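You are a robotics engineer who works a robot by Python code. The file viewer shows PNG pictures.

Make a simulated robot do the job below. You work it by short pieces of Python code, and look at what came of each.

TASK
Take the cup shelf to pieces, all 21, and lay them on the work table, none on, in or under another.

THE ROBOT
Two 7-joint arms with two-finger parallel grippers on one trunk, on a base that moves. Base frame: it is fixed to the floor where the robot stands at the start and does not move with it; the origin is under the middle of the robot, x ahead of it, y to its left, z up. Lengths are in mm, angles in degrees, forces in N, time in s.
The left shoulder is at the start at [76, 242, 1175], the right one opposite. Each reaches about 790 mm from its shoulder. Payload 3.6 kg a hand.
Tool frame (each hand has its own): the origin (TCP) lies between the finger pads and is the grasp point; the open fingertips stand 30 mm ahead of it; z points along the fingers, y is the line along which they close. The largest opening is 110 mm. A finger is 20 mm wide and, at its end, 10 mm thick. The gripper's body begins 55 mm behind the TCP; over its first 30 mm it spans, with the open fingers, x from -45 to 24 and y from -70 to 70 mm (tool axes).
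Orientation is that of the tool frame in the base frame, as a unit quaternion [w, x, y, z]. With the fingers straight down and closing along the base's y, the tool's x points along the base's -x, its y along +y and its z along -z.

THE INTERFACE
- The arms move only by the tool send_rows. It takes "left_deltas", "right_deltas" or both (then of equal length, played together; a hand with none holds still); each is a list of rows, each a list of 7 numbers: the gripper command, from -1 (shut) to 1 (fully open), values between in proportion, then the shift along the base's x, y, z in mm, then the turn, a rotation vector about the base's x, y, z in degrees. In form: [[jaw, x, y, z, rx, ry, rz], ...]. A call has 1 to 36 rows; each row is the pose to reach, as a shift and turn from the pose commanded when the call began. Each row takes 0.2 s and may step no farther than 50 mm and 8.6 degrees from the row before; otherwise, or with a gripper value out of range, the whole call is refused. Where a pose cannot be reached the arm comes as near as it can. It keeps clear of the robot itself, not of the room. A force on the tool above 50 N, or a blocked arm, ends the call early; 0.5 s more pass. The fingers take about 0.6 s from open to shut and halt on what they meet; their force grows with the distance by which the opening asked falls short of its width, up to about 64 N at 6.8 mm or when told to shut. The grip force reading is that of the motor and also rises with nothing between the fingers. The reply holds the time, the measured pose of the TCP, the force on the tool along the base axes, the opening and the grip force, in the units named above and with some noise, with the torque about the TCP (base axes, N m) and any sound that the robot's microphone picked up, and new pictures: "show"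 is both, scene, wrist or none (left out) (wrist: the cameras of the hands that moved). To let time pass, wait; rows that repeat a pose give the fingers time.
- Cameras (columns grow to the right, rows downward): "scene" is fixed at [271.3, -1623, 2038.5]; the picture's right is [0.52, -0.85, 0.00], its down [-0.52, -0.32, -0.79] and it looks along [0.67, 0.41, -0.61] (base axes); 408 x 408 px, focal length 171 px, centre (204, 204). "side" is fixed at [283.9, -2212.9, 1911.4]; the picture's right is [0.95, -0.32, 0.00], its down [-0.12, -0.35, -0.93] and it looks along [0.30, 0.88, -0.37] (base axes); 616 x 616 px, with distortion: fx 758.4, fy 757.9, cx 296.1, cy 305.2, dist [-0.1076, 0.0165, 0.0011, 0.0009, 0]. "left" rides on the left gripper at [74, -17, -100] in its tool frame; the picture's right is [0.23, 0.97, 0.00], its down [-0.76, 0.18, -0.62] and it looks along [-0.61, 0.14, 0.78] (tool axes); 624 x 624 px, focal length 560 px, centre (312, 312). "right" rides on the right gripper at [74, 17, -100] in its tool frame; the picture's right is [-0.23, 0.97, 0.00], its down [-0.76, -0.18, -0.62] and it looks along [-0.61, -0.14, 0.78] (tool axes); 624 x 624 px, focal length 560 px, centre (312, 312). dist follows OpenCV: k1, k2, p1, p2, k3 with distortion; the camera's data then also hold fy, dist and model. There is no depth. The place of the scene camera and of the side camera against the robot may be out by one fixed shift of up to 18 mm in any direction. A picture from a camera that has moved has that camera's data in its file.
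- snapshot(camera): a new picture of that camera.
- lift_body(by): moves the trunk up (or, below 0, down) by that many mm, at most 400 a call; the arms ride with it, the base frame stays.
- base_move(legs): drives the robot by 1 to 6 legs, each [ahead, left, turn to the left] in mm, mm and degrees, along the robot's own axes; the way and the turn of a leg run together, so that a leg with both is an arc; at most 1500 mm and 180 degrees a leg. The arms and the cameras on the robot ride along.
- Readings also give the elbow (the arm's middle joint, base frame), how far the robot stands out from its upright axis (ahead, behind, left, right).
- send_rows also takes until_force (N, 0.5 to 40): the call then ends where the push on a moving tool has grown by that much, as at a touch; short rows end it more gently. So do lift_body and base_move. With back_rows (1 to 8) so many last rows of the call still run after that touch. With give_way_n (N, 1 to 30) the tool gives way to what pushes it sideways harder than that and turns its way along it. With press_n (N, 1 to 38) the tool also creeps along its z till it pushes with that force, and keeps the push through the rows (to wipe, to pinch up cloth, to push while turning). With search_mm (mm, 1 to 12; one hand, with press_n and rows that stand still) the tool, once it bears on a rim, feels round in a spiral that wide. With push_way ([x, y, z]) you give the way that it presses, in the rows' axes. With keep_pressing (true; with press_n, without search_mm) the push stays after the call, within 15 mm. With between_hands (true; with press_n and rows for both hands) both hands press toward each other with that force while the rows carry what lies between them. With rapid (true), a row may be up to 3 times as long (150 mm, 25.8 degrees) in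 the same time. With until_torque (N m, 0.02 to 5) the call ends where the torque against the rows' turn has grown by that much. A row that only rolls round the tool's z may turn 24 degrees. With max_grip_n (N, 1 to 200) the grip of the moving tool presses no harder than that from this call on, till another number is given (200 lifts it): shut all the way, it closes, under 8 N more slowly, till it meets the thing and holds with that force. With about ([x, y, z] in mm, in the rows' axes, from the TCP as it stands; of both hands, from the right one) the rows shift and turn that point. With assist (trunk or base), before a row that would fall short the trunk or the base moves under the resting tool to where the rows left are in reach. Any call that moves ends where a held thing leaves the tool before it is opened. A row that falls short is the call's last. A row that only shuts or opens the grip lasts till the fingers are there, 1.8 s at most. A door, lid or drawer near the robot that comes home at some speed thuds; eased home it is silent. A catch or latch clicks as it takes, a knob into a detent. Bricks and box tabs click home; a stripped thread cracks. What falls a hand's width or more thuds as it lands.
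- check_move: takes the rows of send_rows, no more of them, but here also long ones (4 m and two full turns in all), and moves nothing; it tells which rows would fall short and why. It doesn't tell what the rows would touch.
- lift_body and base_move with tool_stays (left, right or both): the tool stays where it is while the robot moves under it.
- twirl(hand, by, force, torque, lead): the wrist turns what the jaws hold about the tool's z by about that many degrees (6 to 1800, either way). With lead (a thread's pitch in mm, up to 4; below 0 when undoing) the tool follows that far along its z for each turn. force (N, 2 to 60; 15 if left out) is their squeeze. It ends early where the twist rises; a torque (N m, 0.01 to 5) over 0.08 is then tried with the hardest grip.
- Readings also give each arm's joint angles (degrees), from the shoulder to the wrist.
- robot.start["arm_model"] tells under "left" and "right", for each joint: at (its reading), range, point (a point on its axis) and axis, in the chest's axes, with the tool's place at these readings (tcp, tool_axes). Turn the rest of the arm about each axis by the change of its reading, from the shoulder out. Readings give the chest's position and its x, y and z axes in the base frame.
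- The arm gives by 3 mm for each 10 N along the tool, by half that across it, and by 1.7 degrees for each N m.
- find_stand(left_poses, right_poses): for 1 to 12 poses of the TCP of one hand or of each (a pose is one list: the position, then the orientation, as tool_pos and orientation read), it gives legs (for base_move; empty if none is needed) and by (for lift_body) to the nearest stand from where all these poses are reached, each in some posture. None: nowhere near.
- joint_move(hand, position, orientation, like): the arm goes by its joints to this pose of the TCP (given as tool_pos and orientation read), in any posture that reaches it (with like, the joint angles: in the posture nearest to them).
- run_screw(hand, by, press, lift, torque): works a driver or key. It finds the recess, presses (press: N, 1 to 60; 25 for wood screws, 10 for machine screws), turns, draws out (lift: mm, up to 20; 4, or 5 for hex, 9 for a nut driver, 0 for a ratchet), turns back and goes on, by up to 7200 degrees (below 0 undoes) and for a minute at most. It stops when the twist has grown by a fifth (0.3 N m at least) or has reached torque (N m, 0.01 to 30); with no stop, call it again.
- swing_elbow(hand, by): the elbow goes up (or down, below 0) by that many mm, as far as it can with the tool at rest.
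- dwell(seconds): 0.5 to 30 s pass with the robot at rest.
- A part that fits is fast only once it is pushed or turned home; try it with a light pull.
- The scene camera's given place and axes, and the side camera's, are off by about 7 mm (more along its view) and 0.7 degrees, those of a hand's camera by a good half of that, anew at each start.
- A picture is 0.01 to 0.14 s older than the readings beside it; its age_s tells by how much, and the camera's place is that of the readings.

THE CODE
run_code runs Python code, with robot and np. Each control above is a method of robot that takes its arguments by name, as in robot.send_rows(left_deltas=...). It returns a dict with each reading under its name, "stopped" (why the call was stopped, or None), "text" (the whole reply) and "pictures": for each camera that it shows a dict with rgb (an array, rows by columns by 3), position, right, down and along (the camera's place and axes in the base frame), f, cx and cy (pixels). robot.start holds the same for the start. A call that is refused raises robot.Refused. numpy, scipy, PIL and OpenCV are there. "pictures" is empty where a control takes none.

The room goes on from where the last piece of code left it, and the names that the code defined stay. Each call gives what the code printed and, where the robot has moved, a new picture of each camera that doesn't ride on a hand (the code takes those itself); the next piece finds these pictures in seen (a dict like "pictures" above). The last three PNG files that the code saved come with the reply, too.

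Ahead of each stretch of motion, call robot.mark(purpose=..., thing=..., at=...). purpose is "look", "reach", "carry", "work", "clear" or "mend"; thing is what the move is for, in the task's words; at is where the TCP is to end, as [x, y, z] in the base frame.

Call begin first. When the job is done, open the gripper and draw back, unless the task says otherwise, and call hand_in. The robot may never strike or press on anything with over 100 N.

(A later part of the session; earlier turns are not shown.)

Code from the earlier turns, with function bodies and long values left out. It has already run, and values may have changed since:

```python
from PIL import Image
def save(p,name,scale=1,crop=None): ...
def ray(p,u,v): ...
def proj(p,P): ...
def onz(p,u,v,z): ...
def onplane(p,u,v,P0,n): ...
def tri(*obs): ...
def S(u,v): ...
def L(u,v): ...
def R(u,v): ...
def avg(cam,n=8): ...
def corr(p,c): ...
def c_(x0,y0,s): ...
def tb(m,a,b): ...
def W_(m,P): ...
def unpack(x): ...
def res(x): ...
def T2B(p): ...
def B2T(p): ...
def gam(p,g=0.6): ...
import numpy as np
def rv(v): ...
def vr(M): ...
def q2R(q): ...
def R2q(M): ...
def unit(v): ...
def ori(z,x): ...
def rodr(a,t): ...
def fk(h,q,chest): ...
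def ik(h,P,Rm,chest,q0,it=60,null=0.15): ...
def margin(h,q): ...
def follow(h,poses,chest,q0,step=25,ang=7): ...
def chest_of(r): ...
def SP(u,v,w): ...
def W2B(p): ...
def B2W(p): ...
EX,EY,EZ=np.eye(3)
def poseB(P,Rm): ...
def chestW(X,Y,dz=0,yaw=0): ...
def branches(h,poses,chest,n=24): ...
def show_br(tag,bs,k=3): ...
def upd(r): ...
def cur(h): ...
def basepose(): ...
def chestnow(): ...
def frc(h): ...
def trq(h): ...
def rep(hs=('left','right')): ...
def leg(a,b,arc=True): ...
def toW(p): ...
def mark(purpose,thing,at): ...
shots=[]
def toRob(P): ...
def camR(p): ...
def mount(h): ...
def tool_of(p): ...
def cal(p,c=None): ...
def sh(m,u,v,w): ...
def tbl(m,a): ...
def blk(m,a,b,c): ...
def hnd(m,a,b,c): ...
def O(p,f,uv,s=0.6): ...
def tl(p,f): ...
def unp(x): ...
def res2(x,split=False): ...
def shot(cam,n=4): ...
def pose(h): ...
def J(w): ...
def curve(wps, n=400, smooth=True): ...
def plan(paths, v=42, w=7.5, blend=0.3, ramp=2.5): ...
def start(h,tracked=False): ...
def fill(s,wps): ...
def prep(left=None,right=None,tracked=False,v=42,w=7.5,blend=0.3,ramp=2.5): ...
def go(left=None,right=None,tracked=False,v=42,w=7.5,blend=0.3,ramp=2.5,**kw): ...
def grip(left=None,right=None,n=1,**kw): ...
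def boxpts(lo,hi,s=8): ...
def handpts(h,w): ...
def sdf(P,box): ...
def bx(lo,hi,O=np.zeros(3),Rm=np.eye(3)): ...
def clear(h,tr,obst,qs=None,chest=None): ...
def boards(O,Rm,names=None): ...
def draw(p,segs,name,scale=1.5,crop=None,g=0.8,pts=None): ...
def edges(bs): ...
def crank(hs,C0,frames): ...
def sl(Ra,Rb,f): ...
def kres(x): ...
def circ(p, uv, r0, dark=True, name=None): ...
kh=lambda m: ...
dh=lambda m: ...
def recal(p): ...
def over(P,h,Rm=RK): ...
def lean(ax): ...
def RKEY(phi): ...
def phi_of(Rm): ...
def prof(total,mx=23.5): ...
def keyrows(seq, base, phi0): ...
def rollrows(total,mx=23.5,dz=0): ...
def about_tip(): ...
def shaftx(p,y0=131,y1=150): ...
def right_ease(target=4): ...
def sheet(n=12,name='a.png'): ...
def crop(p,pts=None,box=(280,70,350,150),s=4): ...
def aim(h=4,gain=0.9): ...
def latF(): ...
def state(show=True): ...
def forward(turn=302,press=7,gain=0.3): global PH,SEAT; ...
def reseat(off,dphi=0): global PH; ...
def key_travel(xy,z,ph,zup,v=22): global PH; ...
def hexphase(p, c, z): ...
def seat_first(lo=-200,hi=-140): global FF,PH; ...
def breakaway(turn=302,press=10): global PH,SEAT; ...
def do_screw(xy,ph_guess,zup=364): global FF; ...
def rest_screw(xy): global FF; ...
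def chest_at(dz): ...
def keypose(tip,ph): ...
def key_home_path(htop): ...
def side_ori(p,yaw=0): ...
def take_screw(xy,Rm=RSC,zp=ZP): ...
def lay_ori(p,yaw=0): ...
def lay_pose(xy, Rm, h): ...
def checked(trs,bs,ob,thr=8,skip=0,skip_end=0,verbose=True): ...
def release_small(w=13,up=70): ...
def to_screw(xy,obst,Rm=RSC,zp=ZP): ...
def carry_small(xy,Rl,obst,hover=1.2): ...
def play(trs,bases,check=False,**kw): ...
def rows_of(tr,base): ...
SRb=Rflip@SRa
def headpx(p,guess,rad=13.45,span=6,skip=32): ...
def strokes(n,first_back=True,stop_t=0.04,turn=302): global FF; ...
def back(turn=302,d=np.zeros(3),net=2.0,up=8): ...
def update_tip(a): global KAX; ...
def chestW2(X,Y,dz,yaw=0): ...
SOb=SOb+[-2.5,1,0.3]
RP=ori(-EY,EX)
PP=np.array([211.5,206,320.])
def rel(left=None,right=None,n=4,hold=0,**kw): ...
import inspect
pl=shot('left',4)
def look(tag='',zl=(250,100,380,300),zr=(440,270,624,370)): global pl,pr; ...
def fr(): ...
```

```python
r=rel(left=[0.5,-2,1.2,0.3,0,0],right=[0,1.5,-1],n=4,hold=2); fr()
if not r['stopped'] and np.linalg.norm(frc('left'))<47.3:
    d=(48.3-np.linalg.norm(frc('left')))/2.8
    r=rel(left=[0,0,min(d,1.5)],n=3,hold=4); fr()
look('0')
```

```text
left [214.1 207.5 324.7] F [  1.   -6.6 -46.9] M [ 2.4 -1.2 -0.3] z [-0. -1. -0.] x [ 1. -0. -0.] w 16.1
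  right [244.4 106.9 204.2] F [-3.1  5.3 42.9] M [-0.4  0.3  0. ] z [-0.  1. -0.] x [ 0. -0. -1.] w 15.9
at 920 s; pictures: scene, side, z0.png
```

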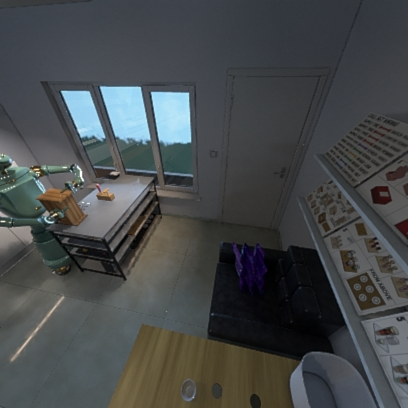

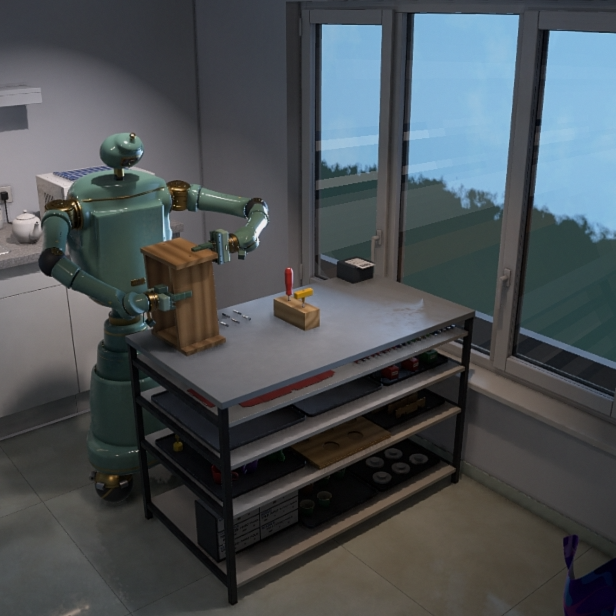

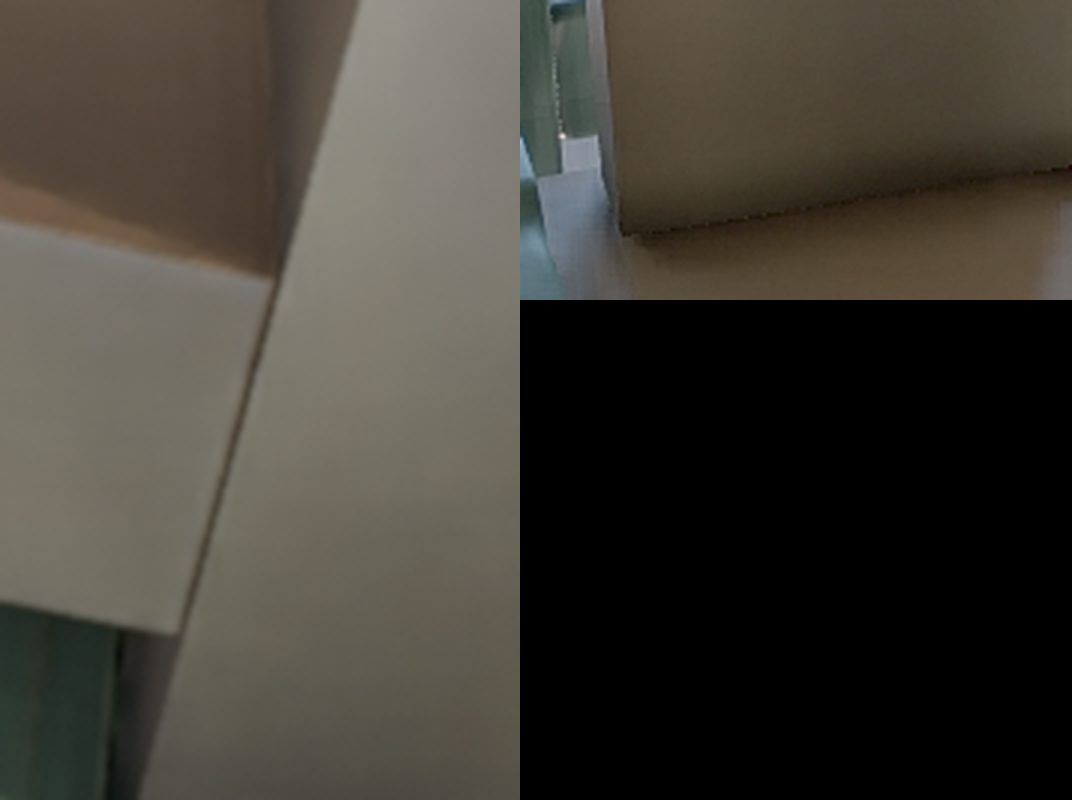

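```python
import os,glob
pics={k:v for k,v in list(globals().items()) if isinstance(v,dict) and 'rgb' in v}
for k,v in pics.items(): print(k,v['rgb'].shape,np.round(v['position']),np.round(v['along'],2))
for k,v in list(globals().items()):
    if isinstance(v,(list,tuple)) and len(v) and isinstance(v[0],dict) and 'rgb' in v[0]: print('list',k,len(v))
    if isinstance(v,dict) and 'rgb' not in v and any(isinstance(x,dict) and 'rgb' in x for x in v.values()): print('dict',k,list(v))
print(sorted([(round(os.path.getmtime(f)),f) for f in glob.glob('*.png')]))
```

```text
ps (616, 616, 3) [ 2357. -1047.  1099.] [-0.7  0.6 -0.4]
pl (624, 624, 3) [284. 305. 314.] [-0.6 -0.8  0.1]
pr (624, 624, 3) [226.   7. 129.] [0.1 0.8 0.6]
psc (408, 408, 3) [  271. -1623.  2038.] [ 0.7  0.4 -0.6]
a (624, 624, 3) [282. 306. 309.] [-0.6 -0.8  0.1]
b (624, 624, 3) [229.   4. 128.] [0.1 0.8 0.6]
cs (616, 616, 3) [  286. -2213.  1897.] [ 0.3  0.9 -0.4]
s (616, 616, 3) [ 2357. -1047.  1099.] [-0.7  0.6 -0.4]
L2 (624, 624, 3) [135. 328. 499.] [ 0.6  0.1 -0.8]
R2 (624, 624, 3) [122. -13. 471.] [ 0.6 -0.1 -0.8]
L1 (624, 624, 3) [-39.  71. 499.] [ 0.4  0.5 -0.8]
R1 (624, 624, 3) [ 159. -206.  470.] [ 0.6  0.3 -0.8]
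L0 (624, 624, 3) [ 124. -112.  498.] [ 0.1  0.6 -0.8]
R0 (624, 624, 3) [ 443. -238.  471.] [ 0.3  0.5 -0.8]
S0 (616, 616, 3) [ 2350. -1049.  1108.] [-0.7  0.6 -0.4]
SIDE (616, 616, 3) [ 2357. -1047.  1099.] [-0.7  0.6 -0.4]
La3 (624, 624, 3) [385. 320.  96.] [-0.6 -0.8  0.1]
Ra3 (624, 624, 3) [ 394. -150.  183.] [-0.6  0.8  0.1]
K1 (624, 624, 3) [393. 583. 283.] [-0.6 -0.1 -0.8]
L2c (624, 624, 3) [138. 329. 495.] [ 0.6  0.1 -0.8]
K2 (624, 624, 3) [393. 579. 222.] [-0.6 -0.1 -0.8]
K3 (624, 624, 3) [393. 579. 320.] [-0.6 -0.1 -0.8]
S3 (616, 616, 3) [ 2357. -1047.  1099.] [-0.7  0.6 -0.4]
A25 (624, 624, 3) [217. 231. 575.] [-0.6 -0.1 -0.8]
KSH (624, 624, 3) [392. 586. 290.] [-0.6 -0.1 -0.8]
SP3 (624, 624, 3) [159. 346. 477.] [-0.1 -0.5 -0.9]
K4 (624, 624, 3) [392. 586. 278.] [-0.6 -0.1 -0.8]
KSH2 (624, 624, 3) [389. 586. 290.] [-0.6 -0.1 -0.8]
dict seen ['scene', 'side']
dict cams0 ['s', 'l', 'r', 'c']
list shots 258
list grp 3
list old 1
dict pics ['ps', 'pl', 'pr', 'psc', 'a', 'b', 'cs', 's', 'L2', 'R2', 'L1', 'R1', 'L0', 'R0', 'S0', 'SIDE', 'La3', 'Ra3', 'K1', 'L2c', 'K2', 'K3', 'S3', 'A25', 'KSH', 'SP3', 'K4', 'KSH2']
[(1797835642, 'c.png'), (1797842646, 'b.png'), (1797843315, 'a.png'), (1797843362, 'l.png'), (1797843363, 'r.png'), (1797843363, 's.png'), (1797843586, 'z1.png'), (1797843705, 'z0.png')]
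at 920 s; pictures: none, as the robot has not moved
```

```python
def sheet(idx,name,cols=8,s=190):
    rows=(len(idx)+cols-1)//cols; im=Image.new('RGB',(cols*s,rows*s))
    from PIL import ImageDraw
    d=ImageDraw.Draw(im)
    for n,i in enumerate(idx):
        im.paste(Image.fromarray(gam(shots[i],0.7)['rgb']).resize((s,s),Image.LANCZOS),((n%cols)*s,(n//cols)*s)); d.text(((n%cols)*s+3,(n//cols)*s+3),str(i),fill=(255,255,0))
    im.save(name)
idx=[i for i,p in enumerate(shots) if p['rgb'].shape[0]==624]
keep=[]
for i in idx:
    if all(np.linalg.norm(shots[i]['position']-shots[j]['position'])>15 or np.linalg.norm(shots[i]['along']-shots[j]['along'])>0.1 for j in keep[-4:]): keep.append(i)
print(len(idx),len(keep))
sheet(keep[:48],'a.png'); sheet(keep[48:96],'b.png')
if len(keep)>96: sheet(keep[96:144],'c.png')
```

```text
257 78
at 920 s; pictures: a.png, b.png
```

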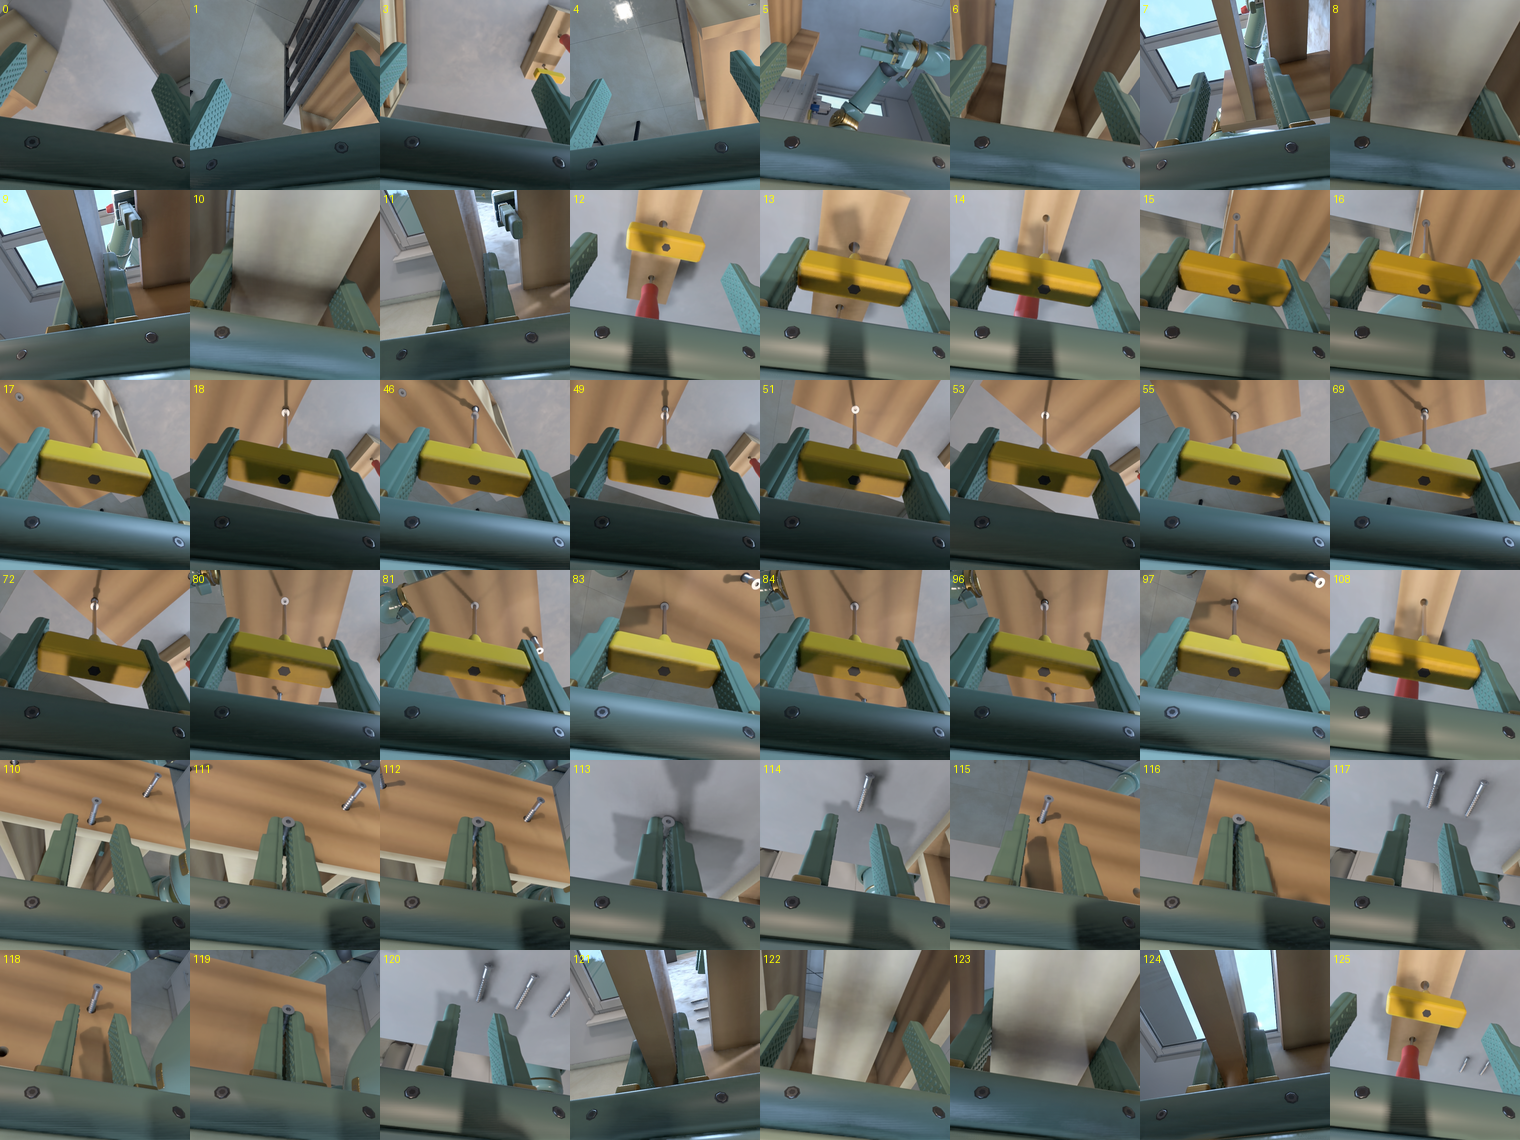

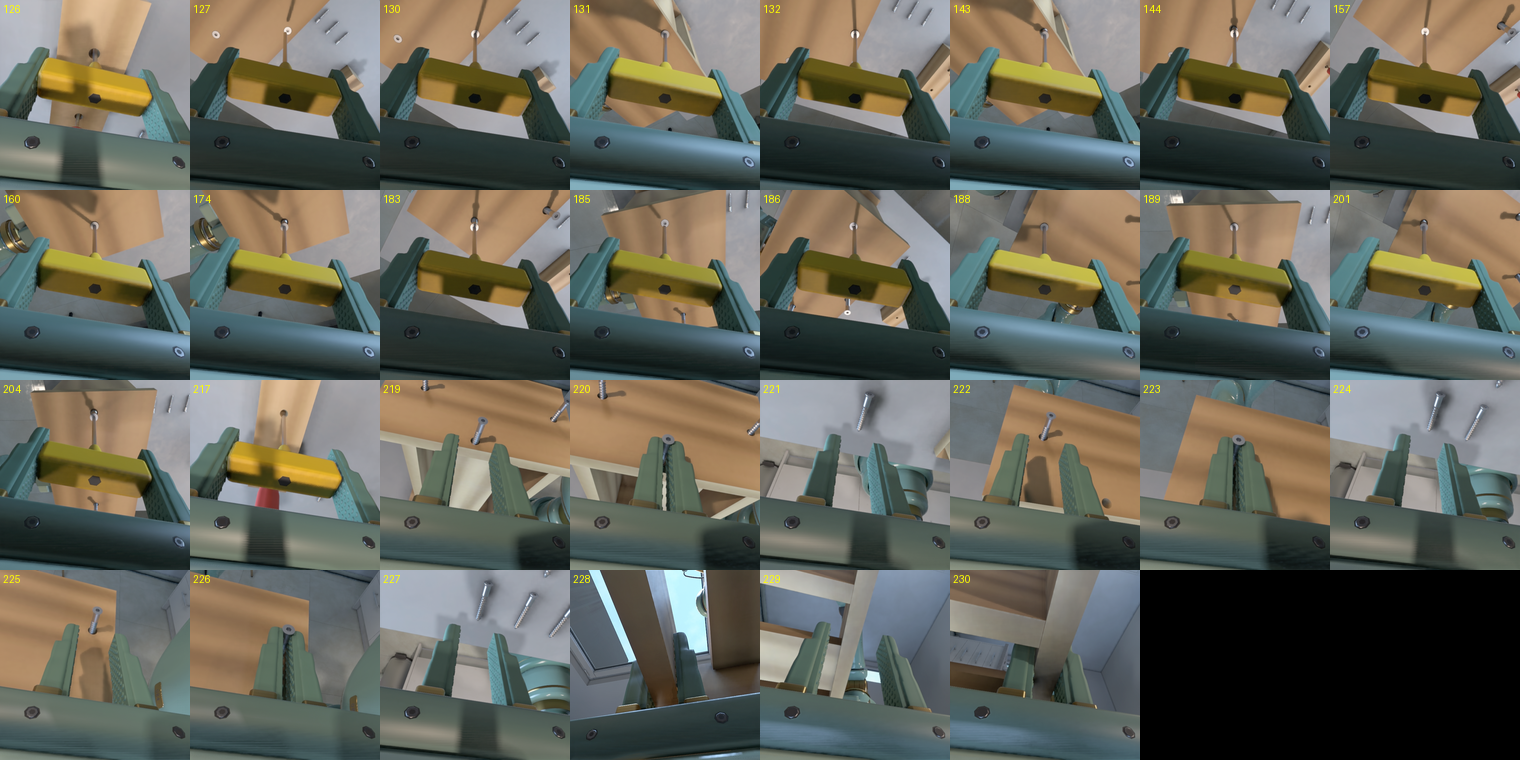

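```python
def sheet2(idx,name,cols=2,s=750,g=0.55):
    rows=(len(idx)+cols-1)//cols; im=Image.new('RGB',(cols*s,rows*s))
    for n,i in enumerate(idx):
        p=shots[i] if isinstance(i,int) else i
        im.paste(Image.fromarray(gam(p,g)['rgb']).resize((s,s),Image.LANCZOS),((n%cols)*s,(n//cols)*s))
    im.save(name)
sheet2([1,7,229,122],'a.png'); sheet2([0,4,110,219],'b.png'); sheet2([6,9,124,228],'c.png')
```

```text
at 920 s; pictures: a.png, b.png, c.png
```

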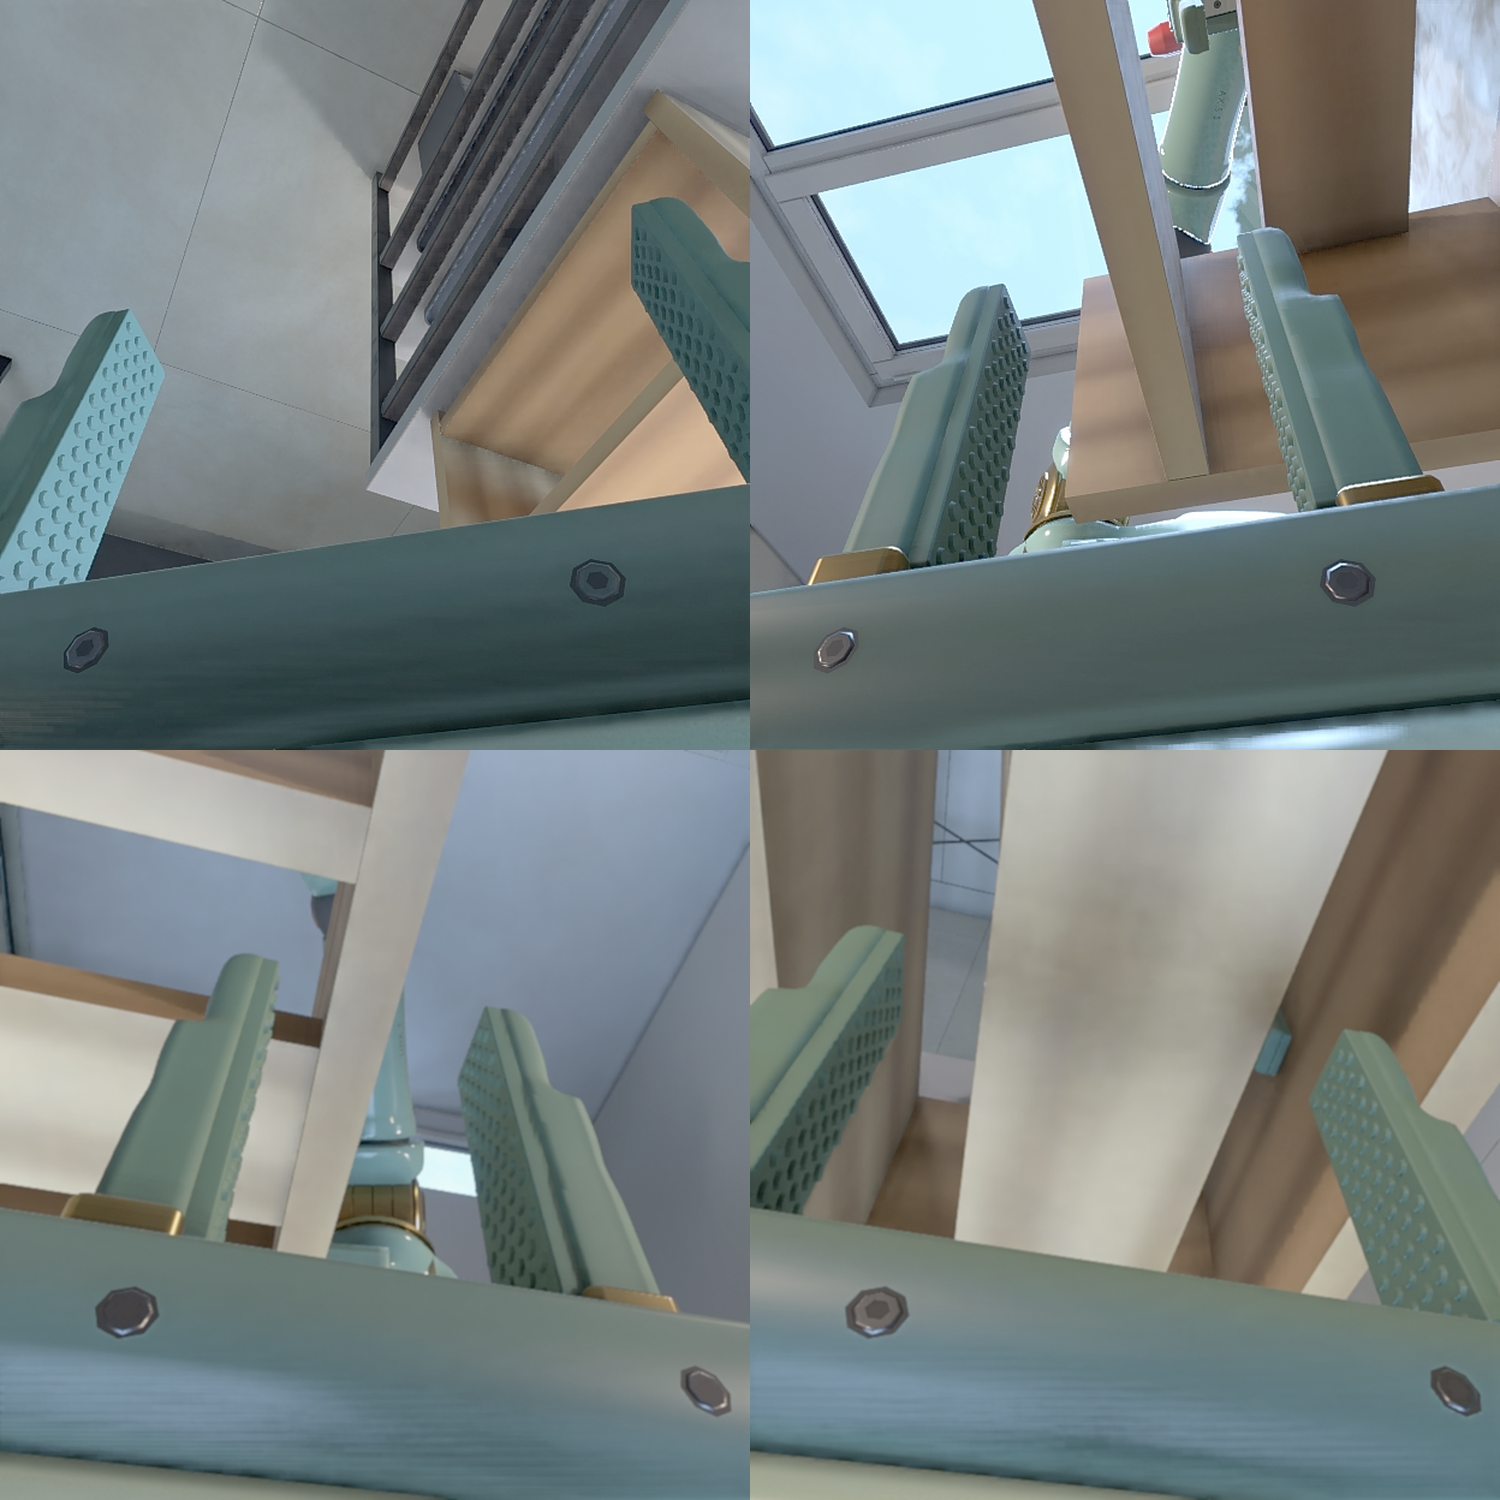

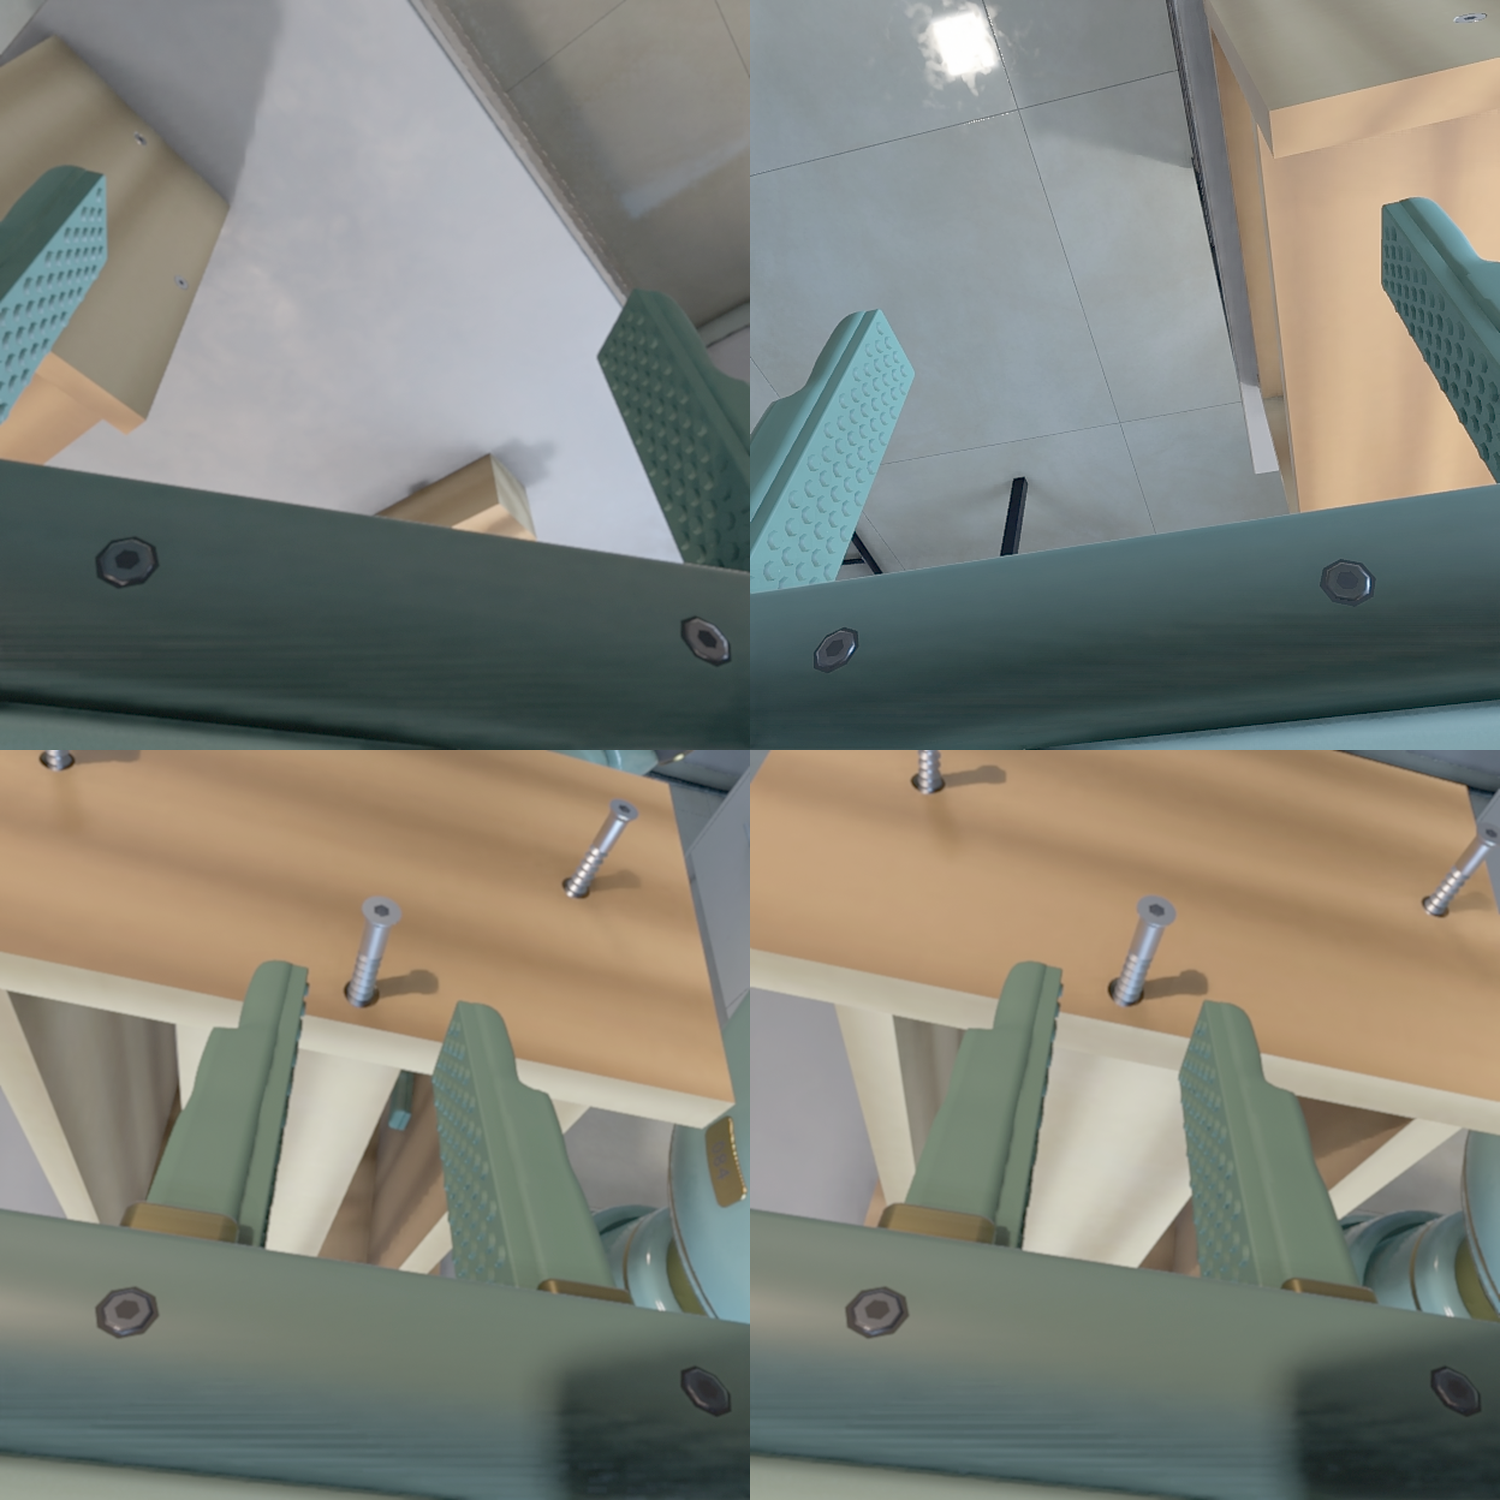

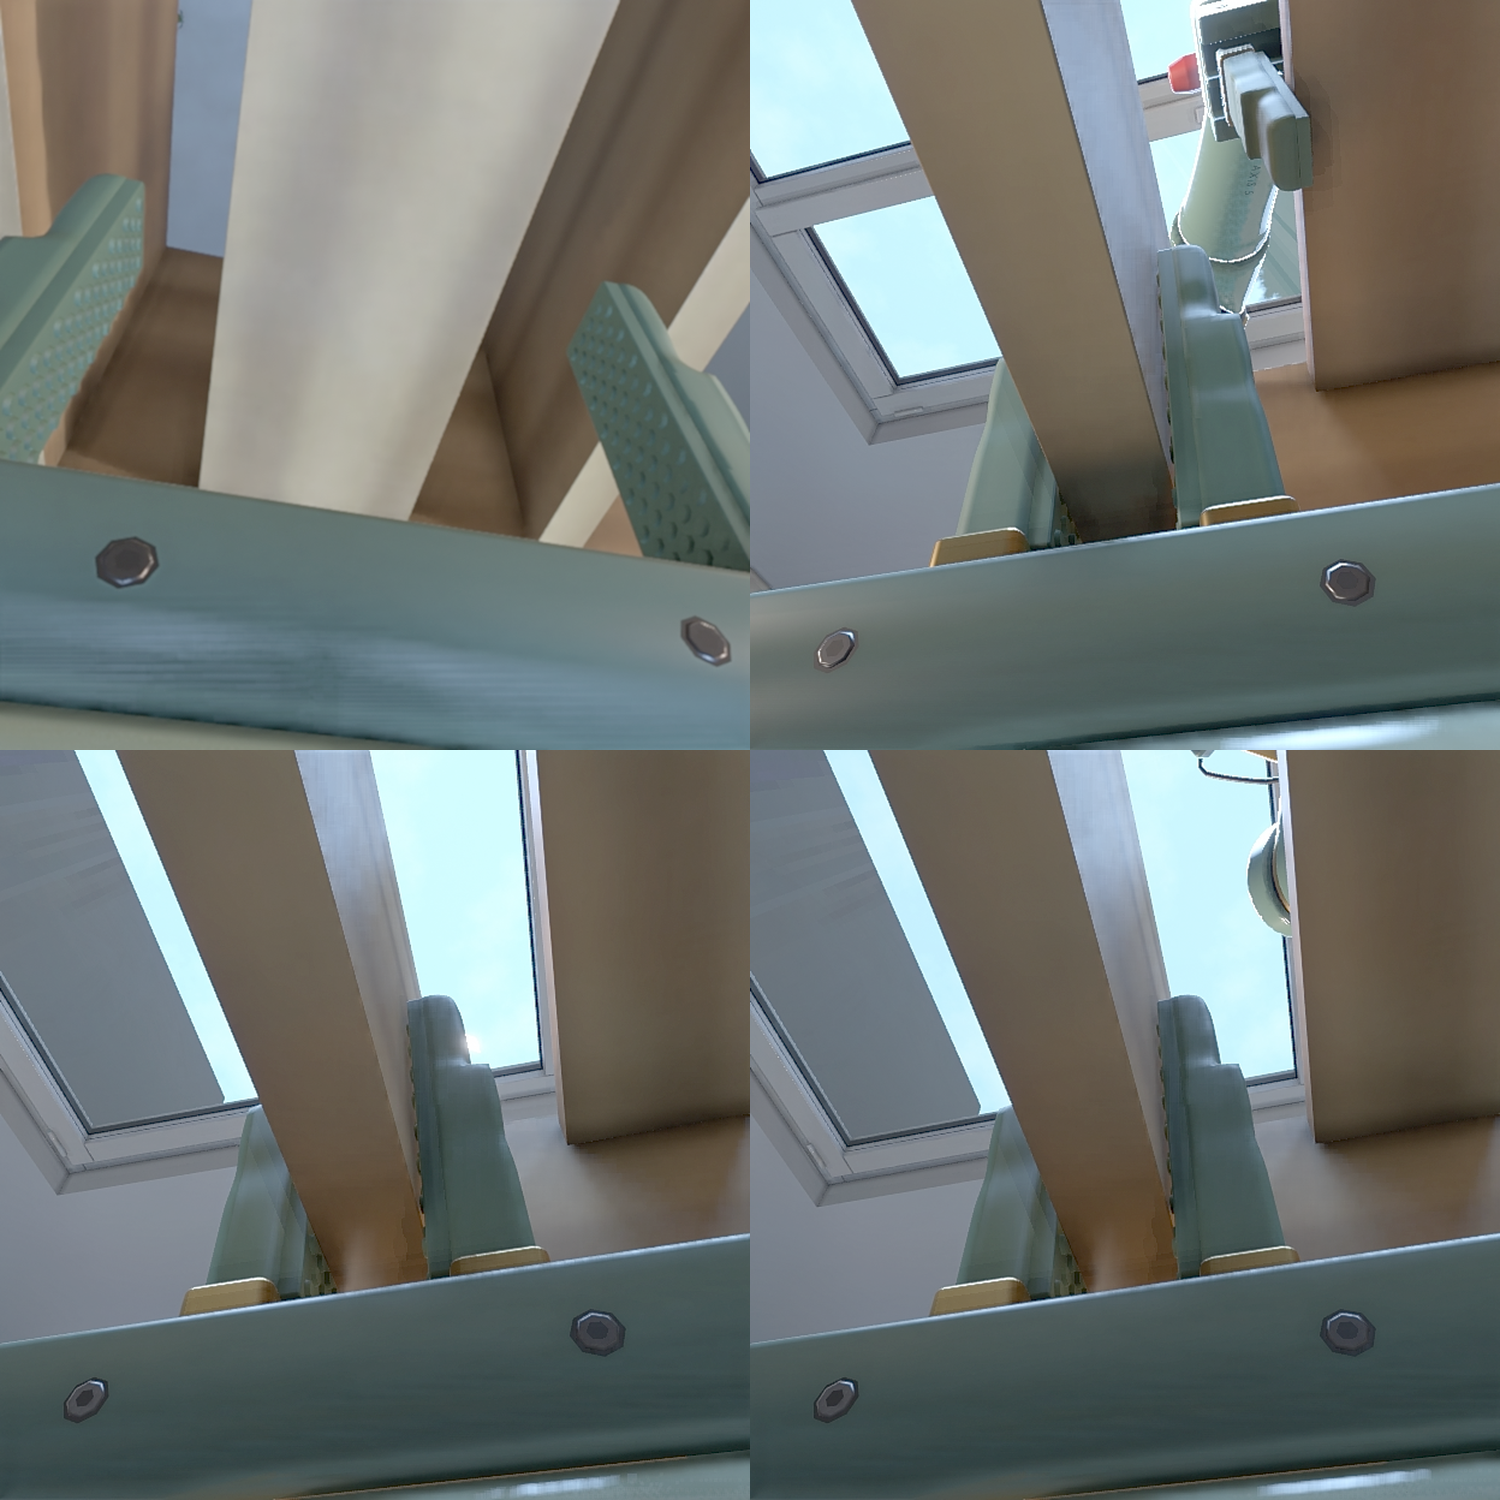

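```python
mark('work','top side panel',cur('left')[0]+[0,0,8])
r=rel(left=[0,0,8],right=[0,0,-1.5],n=1,hold=2); print(r['text']); fr(); look('0')
```

```text
['stops so far: 1, the hardest at 53 N', 'stopped in row 2 (left hand): the force on the tool passed its limit at 53 N (the readings are from after the stop); the commanded pose is now the measured one']
clock: 920.9
left_tool_pos: [743.3, 224.1, 1130.7]
left_orientation: [0.562, 0.594, -0.42, -0.393]
left_force: [-0.9, -0.4, -18.3]
left_torque: [-0.23, -0.95, -0.01]
left_gripper_width: 15.6
left_grasp_force: 64.1
left_joint angles: [83.3, 50.4, -86.2, 98.6, -21.2, 48.5, -17.1]
left_elbow: [1032.3, 554.4, 1170.8]
right_tool_pos: [660.3, 158.6, 1006.6]
right_orientation: [0.688, -0.128, 0.705, 0.12]
right_force: [0.6, 0.5, -3.1]
right_torque: [-0.29, 0.42, -0.07]
right_gripper_width: 16.0
right_grasp_force: 63.6
right_joint angles: [83.3, 31.7, -108.4, 76.8, 4.4, 55.6, 38.3]
right_elbow: [253.2, 217.4, 1148.2]
left joints allow a turn about the tool's z of: [180.0, -240.0]
right joints allow a turn about the tool's z of: [160.0, -250.0]
trunk travel left (down, up): [-338.0, 425.0]
robot x, y, heading: [504.0, 659.4, -70.2]
stands out: [592.0, 292.0, 532.0, 457.0]
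chest position: [516.5, 618.1, 1225.2]
chest axes: [[0.3356, -0.9347, -0.1172], [0.9412, 0.338, -0.0004], [0.04, -0.1102, 0.9931]]
stops so far: 1, the hardest at 53 N
stopped in row 2 (left hand): the force on the tool passed its limit at 53 N (the readings are from after the stop); the commanded pose is now the measured one
  left [212.9 208.9 327.7] F [  0.1  -1.  -18.3] M [ 0.8 -0.5 -0. ] z [-0.  -1.  -0.1] x [ 1. -0.  0.] w 15.6
  right [246.4 108.6 203.6] F [-0.3  0.7 -3.1] M [-0.5 -0.1 -0.1] z [-0.  1. -0.] x [ 0. -0. -1.] w 16.0
at 921 s; hardest force stop 53 N; pictures: scene, side, z0.png
```

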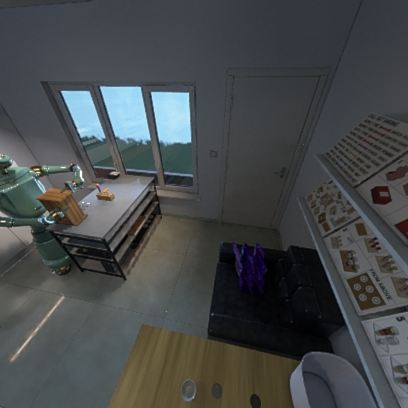

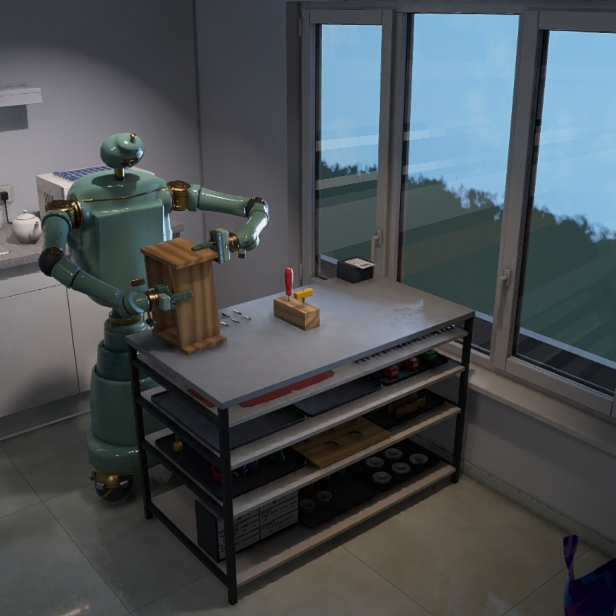

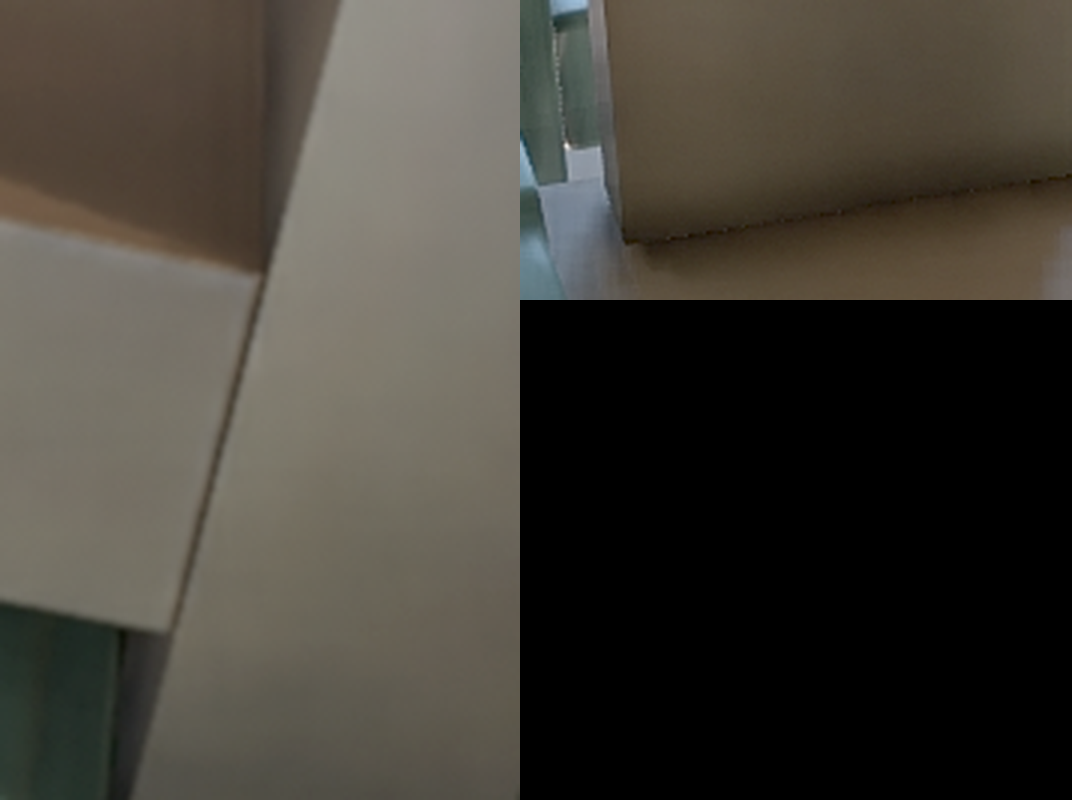

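```python
from scipy import ndimage as ndi
def lin(im): return (im.astype(float)/255)**2.2
def edgefit(g,a,b,hw=5,mode='edge',n=30):
    a=np.array(a,float); b=np.array(b,float)
    for it in range(3):
        d=(b-a)/np.linalg.norm(b-a); nn=np.array([-d[1],d[0]]); s=np.arange(-hw,hw+.01,.25); pts=[]; ar=[]
        for t in np.linspace(0,1,n):
            c=a+(b-a)*t; P=c+s[:,None]*nn
            v=np.mean([ndi.map_coordinates(g,[P[:,1]+k*d[1],P[:,0]+k*d[0]],order=3,prefilter=False) for k in(-1,0,1)],0)
            if mode=='edge':
                w=np.abs(np.gradient(v)); k=np.argmax(w); w=np.where(np.abs(s-s[k])<2,np.maximum(w-.3*w[k],0),0)
            else:
                bg=np.linspace(v[:5].mean(),v[-5:].mean(),len(v)); w0=1-v/bg; k=np.argmax(w0); ar.append(w0[np.abs(s-s[k])<3].sum()*.25); w=np.where(np.abs(s-s[k])<2,np.maximum(w0-.3*w0[k],0),0)
            pts.append(c+nn*(w@s)/w.sum())
        pts=np.array(pts); m=pts.mean(0); u=np.linalg.svd(pts-m)[2][0]; u*=np.sign(u@d)
        a=m+u*((a-m)@u); b=m+u*((b-m)@u); hw=4
    return a,b,np.array(ar)
for i in range(229,len(shots)):
    p=shots[i]
    if p['rgb'].shape[0]!=624 or p['position'][1]<250 or i==229: continue
    g=lin(p['rgb']).mean(2); g=ndi.spline_filter(g)
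    # seam
    row=g[200,280:330]; u0=280+np.argmin(ndi.gaussian_filter1d(row,1)-ndi.gaussian_filter1d(row,4))
    a,b,ar=edgefit(g,[u0+6.5,172],[u0-11.5,250],5,'dip')
    e1=edgefit(g,[20,207],[280,254],9)     # shelf inner edge
    e2=edgefit(g,[u0+178,10],[u0+103,230],14)   # panel top edge
    def nrm(e): 
        r=[np.array([(q[0]-p['cx'])/p['f'],(q[1]-p['cy'])/p['f'],1]) for q in e[:2]]; n=np.cross(*r); return n/np.linalg.norm(n)
    an=lambda e:np.degrees(np.arctan2(e[1][1]-e[0][1],e[1][0]-e[0][0]))
    print(i,'seam area',ar[:10].mean().round(3),ar[10:20].mean().round(3),ar[20:].mean().round(3),'ang seam %.2f shelf %.2f panel %.2f diff %.2f'%(an((a,b)),an(e1),an(e2),an(e2)-an(e1)),e1[1].round(1),e2[1].round(1))
```

```text
230 seam area 1.273 1.13 1.085 ang seam 103.85 shelf 11.30 panel 111.01 diff 99.72 [280.  253.9] [405.1 228.5]
232 seam area 1.351 1.15 1.011 ang seam 103.79 shelf 11.26 panel 111.04 diff 99.79 [280.1 253.7] [405.2 228.5]
234 seam area 1.353 1.259 1.15 ang seam 103.82 shelf 11.23 panel 111.03 diff 99.80 [280.1 253.7] [405.2 228.5]
236 seam area 1.361 1.211 1.128 ang seam 103.52 shelf 10.96 panel 110.75 diff 99.79 [280.1 253.6] [404.5 228.7]
238 seam area 1.575 1.353 1.283 ang seam 103.02 shelf 10.60 panel 110.25 diff 99.65 [280.  254.2] [403.2 228.6]
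240 seam area 1.58 1.356 1.283 ang seam 103.02 shelf 10.60 panel 110.25 diff 99.65 [280.  254.2] [403.2 228.6]
242 seam area 1.574 1.356 1.292 ang seam 103.02 shelf 10.60 panel 110.24 diff 99.64 [280.  254.2] [403.2 228.6]
244 seam area 1.672 1.565 1.486 ang seam 102.40 shelf 10.10 panel 109.65 diff 99.55 [280.  254.3] [401.6 228.8]
246 seam area 1.967 1.813 1.837 ang seam 102.04 shelf 9.74 panel 109.39 diff 99.65 [279.7 255.6] [400.7 228.8]
248 seam area 2.138 2.006 1.84 ang seam 103.89 shelf 11.03 panel 111.28 diff 100.25 [279.6 256. ] [405.6 228.7]
250 seam area 2.19 2.065 1.948 ang seam 104.65 shelf 11.67 panel 111.96 diff 100.29 [279.6 256. ] [407.4 228.6]
252 seam area 2.31 2.086 2.01 ang seam 104.81 shelf 11.79 panel 112.14 diff 100.35 [279.7 255.5] [407.7 228.7]
254 seam area 2.34 2.167 2.054 ang seam 105.20 shelf 11.50 panel 112.49 diff 100.99 [279.7 255.4] [409.6 228.6]
256 seam area 2.427 2.13 2.061 ang seam 105.23 shelf 11.50 panel 112.54 diff 101.04 [279.7 255.2] [410.  228.3]
258 seam area 2.499 2.3 2.155 ang seam 104.42 shelf 11.32 panel 111.79 diff 100.47 [279.8 255. ] [407.  228.8]
at 921 s; pictures: none, as the robot has not moved
```

```python
np.set_printoptions(precision=3,suppress=True,linewidth=160)
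for h in ('left','right'):
    t,R=cur(h); t2,R2=pose(h); print(h,t,t2,vr(R@RP.T) if h=='left' else vr(R@ori(EY,-EZ).T), vr(R2@RP.T) if h=='left' else vr(R2@ori(EY,-EZ).T))
print(PP)
ps=shot('side',4)
B_=boards(SOb,SRb)
segs=sum([edges(*B_[k]) for k in('A','B')],[]) if False else None
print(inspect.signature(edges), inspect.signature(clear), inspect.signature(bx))
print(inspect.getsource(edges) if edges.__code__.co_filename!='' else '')
```

```text
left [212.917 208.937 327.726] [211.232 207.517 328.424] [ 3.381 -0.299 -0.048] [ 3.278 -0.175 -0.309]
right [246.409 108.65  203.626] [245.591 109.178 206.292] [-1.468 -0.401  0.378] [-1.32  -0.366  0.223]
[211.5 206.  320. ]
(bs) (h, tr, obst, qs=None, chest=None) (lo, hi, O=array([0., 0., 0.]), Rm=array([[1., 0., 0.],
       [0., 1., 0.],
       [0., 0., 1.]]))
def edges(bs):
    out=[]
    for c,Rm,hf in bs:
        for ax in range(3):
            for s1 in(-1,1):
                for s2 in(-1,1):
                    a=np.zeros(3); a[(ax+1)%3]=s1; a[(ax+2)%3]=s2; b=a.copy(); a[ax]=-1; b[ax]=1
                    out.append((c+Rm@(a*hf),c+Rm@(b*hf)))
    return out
at 921 s; pictures: none, as the robot has not moved
```

```python
def seam(p=None):
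    p=p or pl
    g=ndi.spline_filter(lin(p['rgb']).mean(2))
    row=g[200,270:335]; u0=270+np.argmin(ndi.gaussian_filter1d(row,1.2)-ndi.gaussian_filter1d(row,5))
    a,b,ar=edgefit(g,[u0+6.5,172],[u0-11.5,250],6,'dip')
    e1=edgefit(g,[20,207],[275,254],12); e2=edgefit(g,[u0+178,10],[u0+103,230],16)
    an=lambda e:np.degrees(np.arctan2(e[1][1]-e[0][1],e[1][0]-e[0][0]))
    print('  seam',ar[:10].mean().round(2),ar[10:20].mean().round(2),ar[20:].mean().round(2),'diff %.2f'%(an(e2)-an(e1)),'panel ang %.2f'%an(e2),e2[1].round(1))
mark('work','top side panel',[212,208,321])
r=rel(left=[0,0,-7.5,-3.6,0,0],right=[0,-6.5,-3,-3.3,0,0],n=5); fr()
r=rel(left=[0,0,2,-0.7,0,0],right=[0,0,-12,0,0,0],n=4,hold=1); fr(); look('0'); seam()
r=rel(left=[-12,0,0],right=[9,0,0],n=5,hold=1); fr(); look('1'); seam()
```

```text
['stops so far: 1, the hardest at 53 N']
  left [214.1 209.9 319.8] F [  0.3   0.2 -18.1] M [ 0.64 -0.52  0.03] z [-0.005 -1.     0.001] x [ 1.    -0.005  0.001] w 15.6
  right [245.4 102.5 202.7] F [0.3 1.2 1.4] M [-0.14 -0.01 -0.05] z [-0.01   0.997 -0.083] x [ 0.006 -0.083 -0.997] w 15.9
['stops so far: 1, the hardest at 53 N']
  left [214.4 209.2 319.4] F [  3.6  -1.  -28.2] M [ 0.94 -0.47  0.24] z [-0.    -1.    -0.003] x [ 1.    -0.    -0.004] w 15.6
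  right [246.  102.  202.7] F [-1.3 -1.6 26.5] M [-0.44  0.14  0.  ] z [-0.01   0.997 -0.079] x [ 0.001 -0.079 -0.997] w 15.9
  seam 2.34 2.28 2.03 diff 100.28 panel ang 111.69 [406.7 228.7]
['stops so far: 1, the hardest at 53 N']
  left [209.7 212.6 319.4] F [ 26.1  -0.2 -26.1] M [ 1.11 -0.22  0.66] z [ 0.031 -0.999 -0.007] x [1.    0.031 0.   ] w 15.6
  right [244.9 107.4 201.7] F [-28.9   3.3  32.3] M [-0.33 -0.05  0.8 ] z [-0.051  0.996 -0.072] x [ 0.005 -0.072 -0.997] w 15.9
  seam 2.4 2.33 2.16 diff 100.56 panel ang 111.84 [407.1 228.8]
at 925 s; pictures: scene, side, z0.png, z1.png
```

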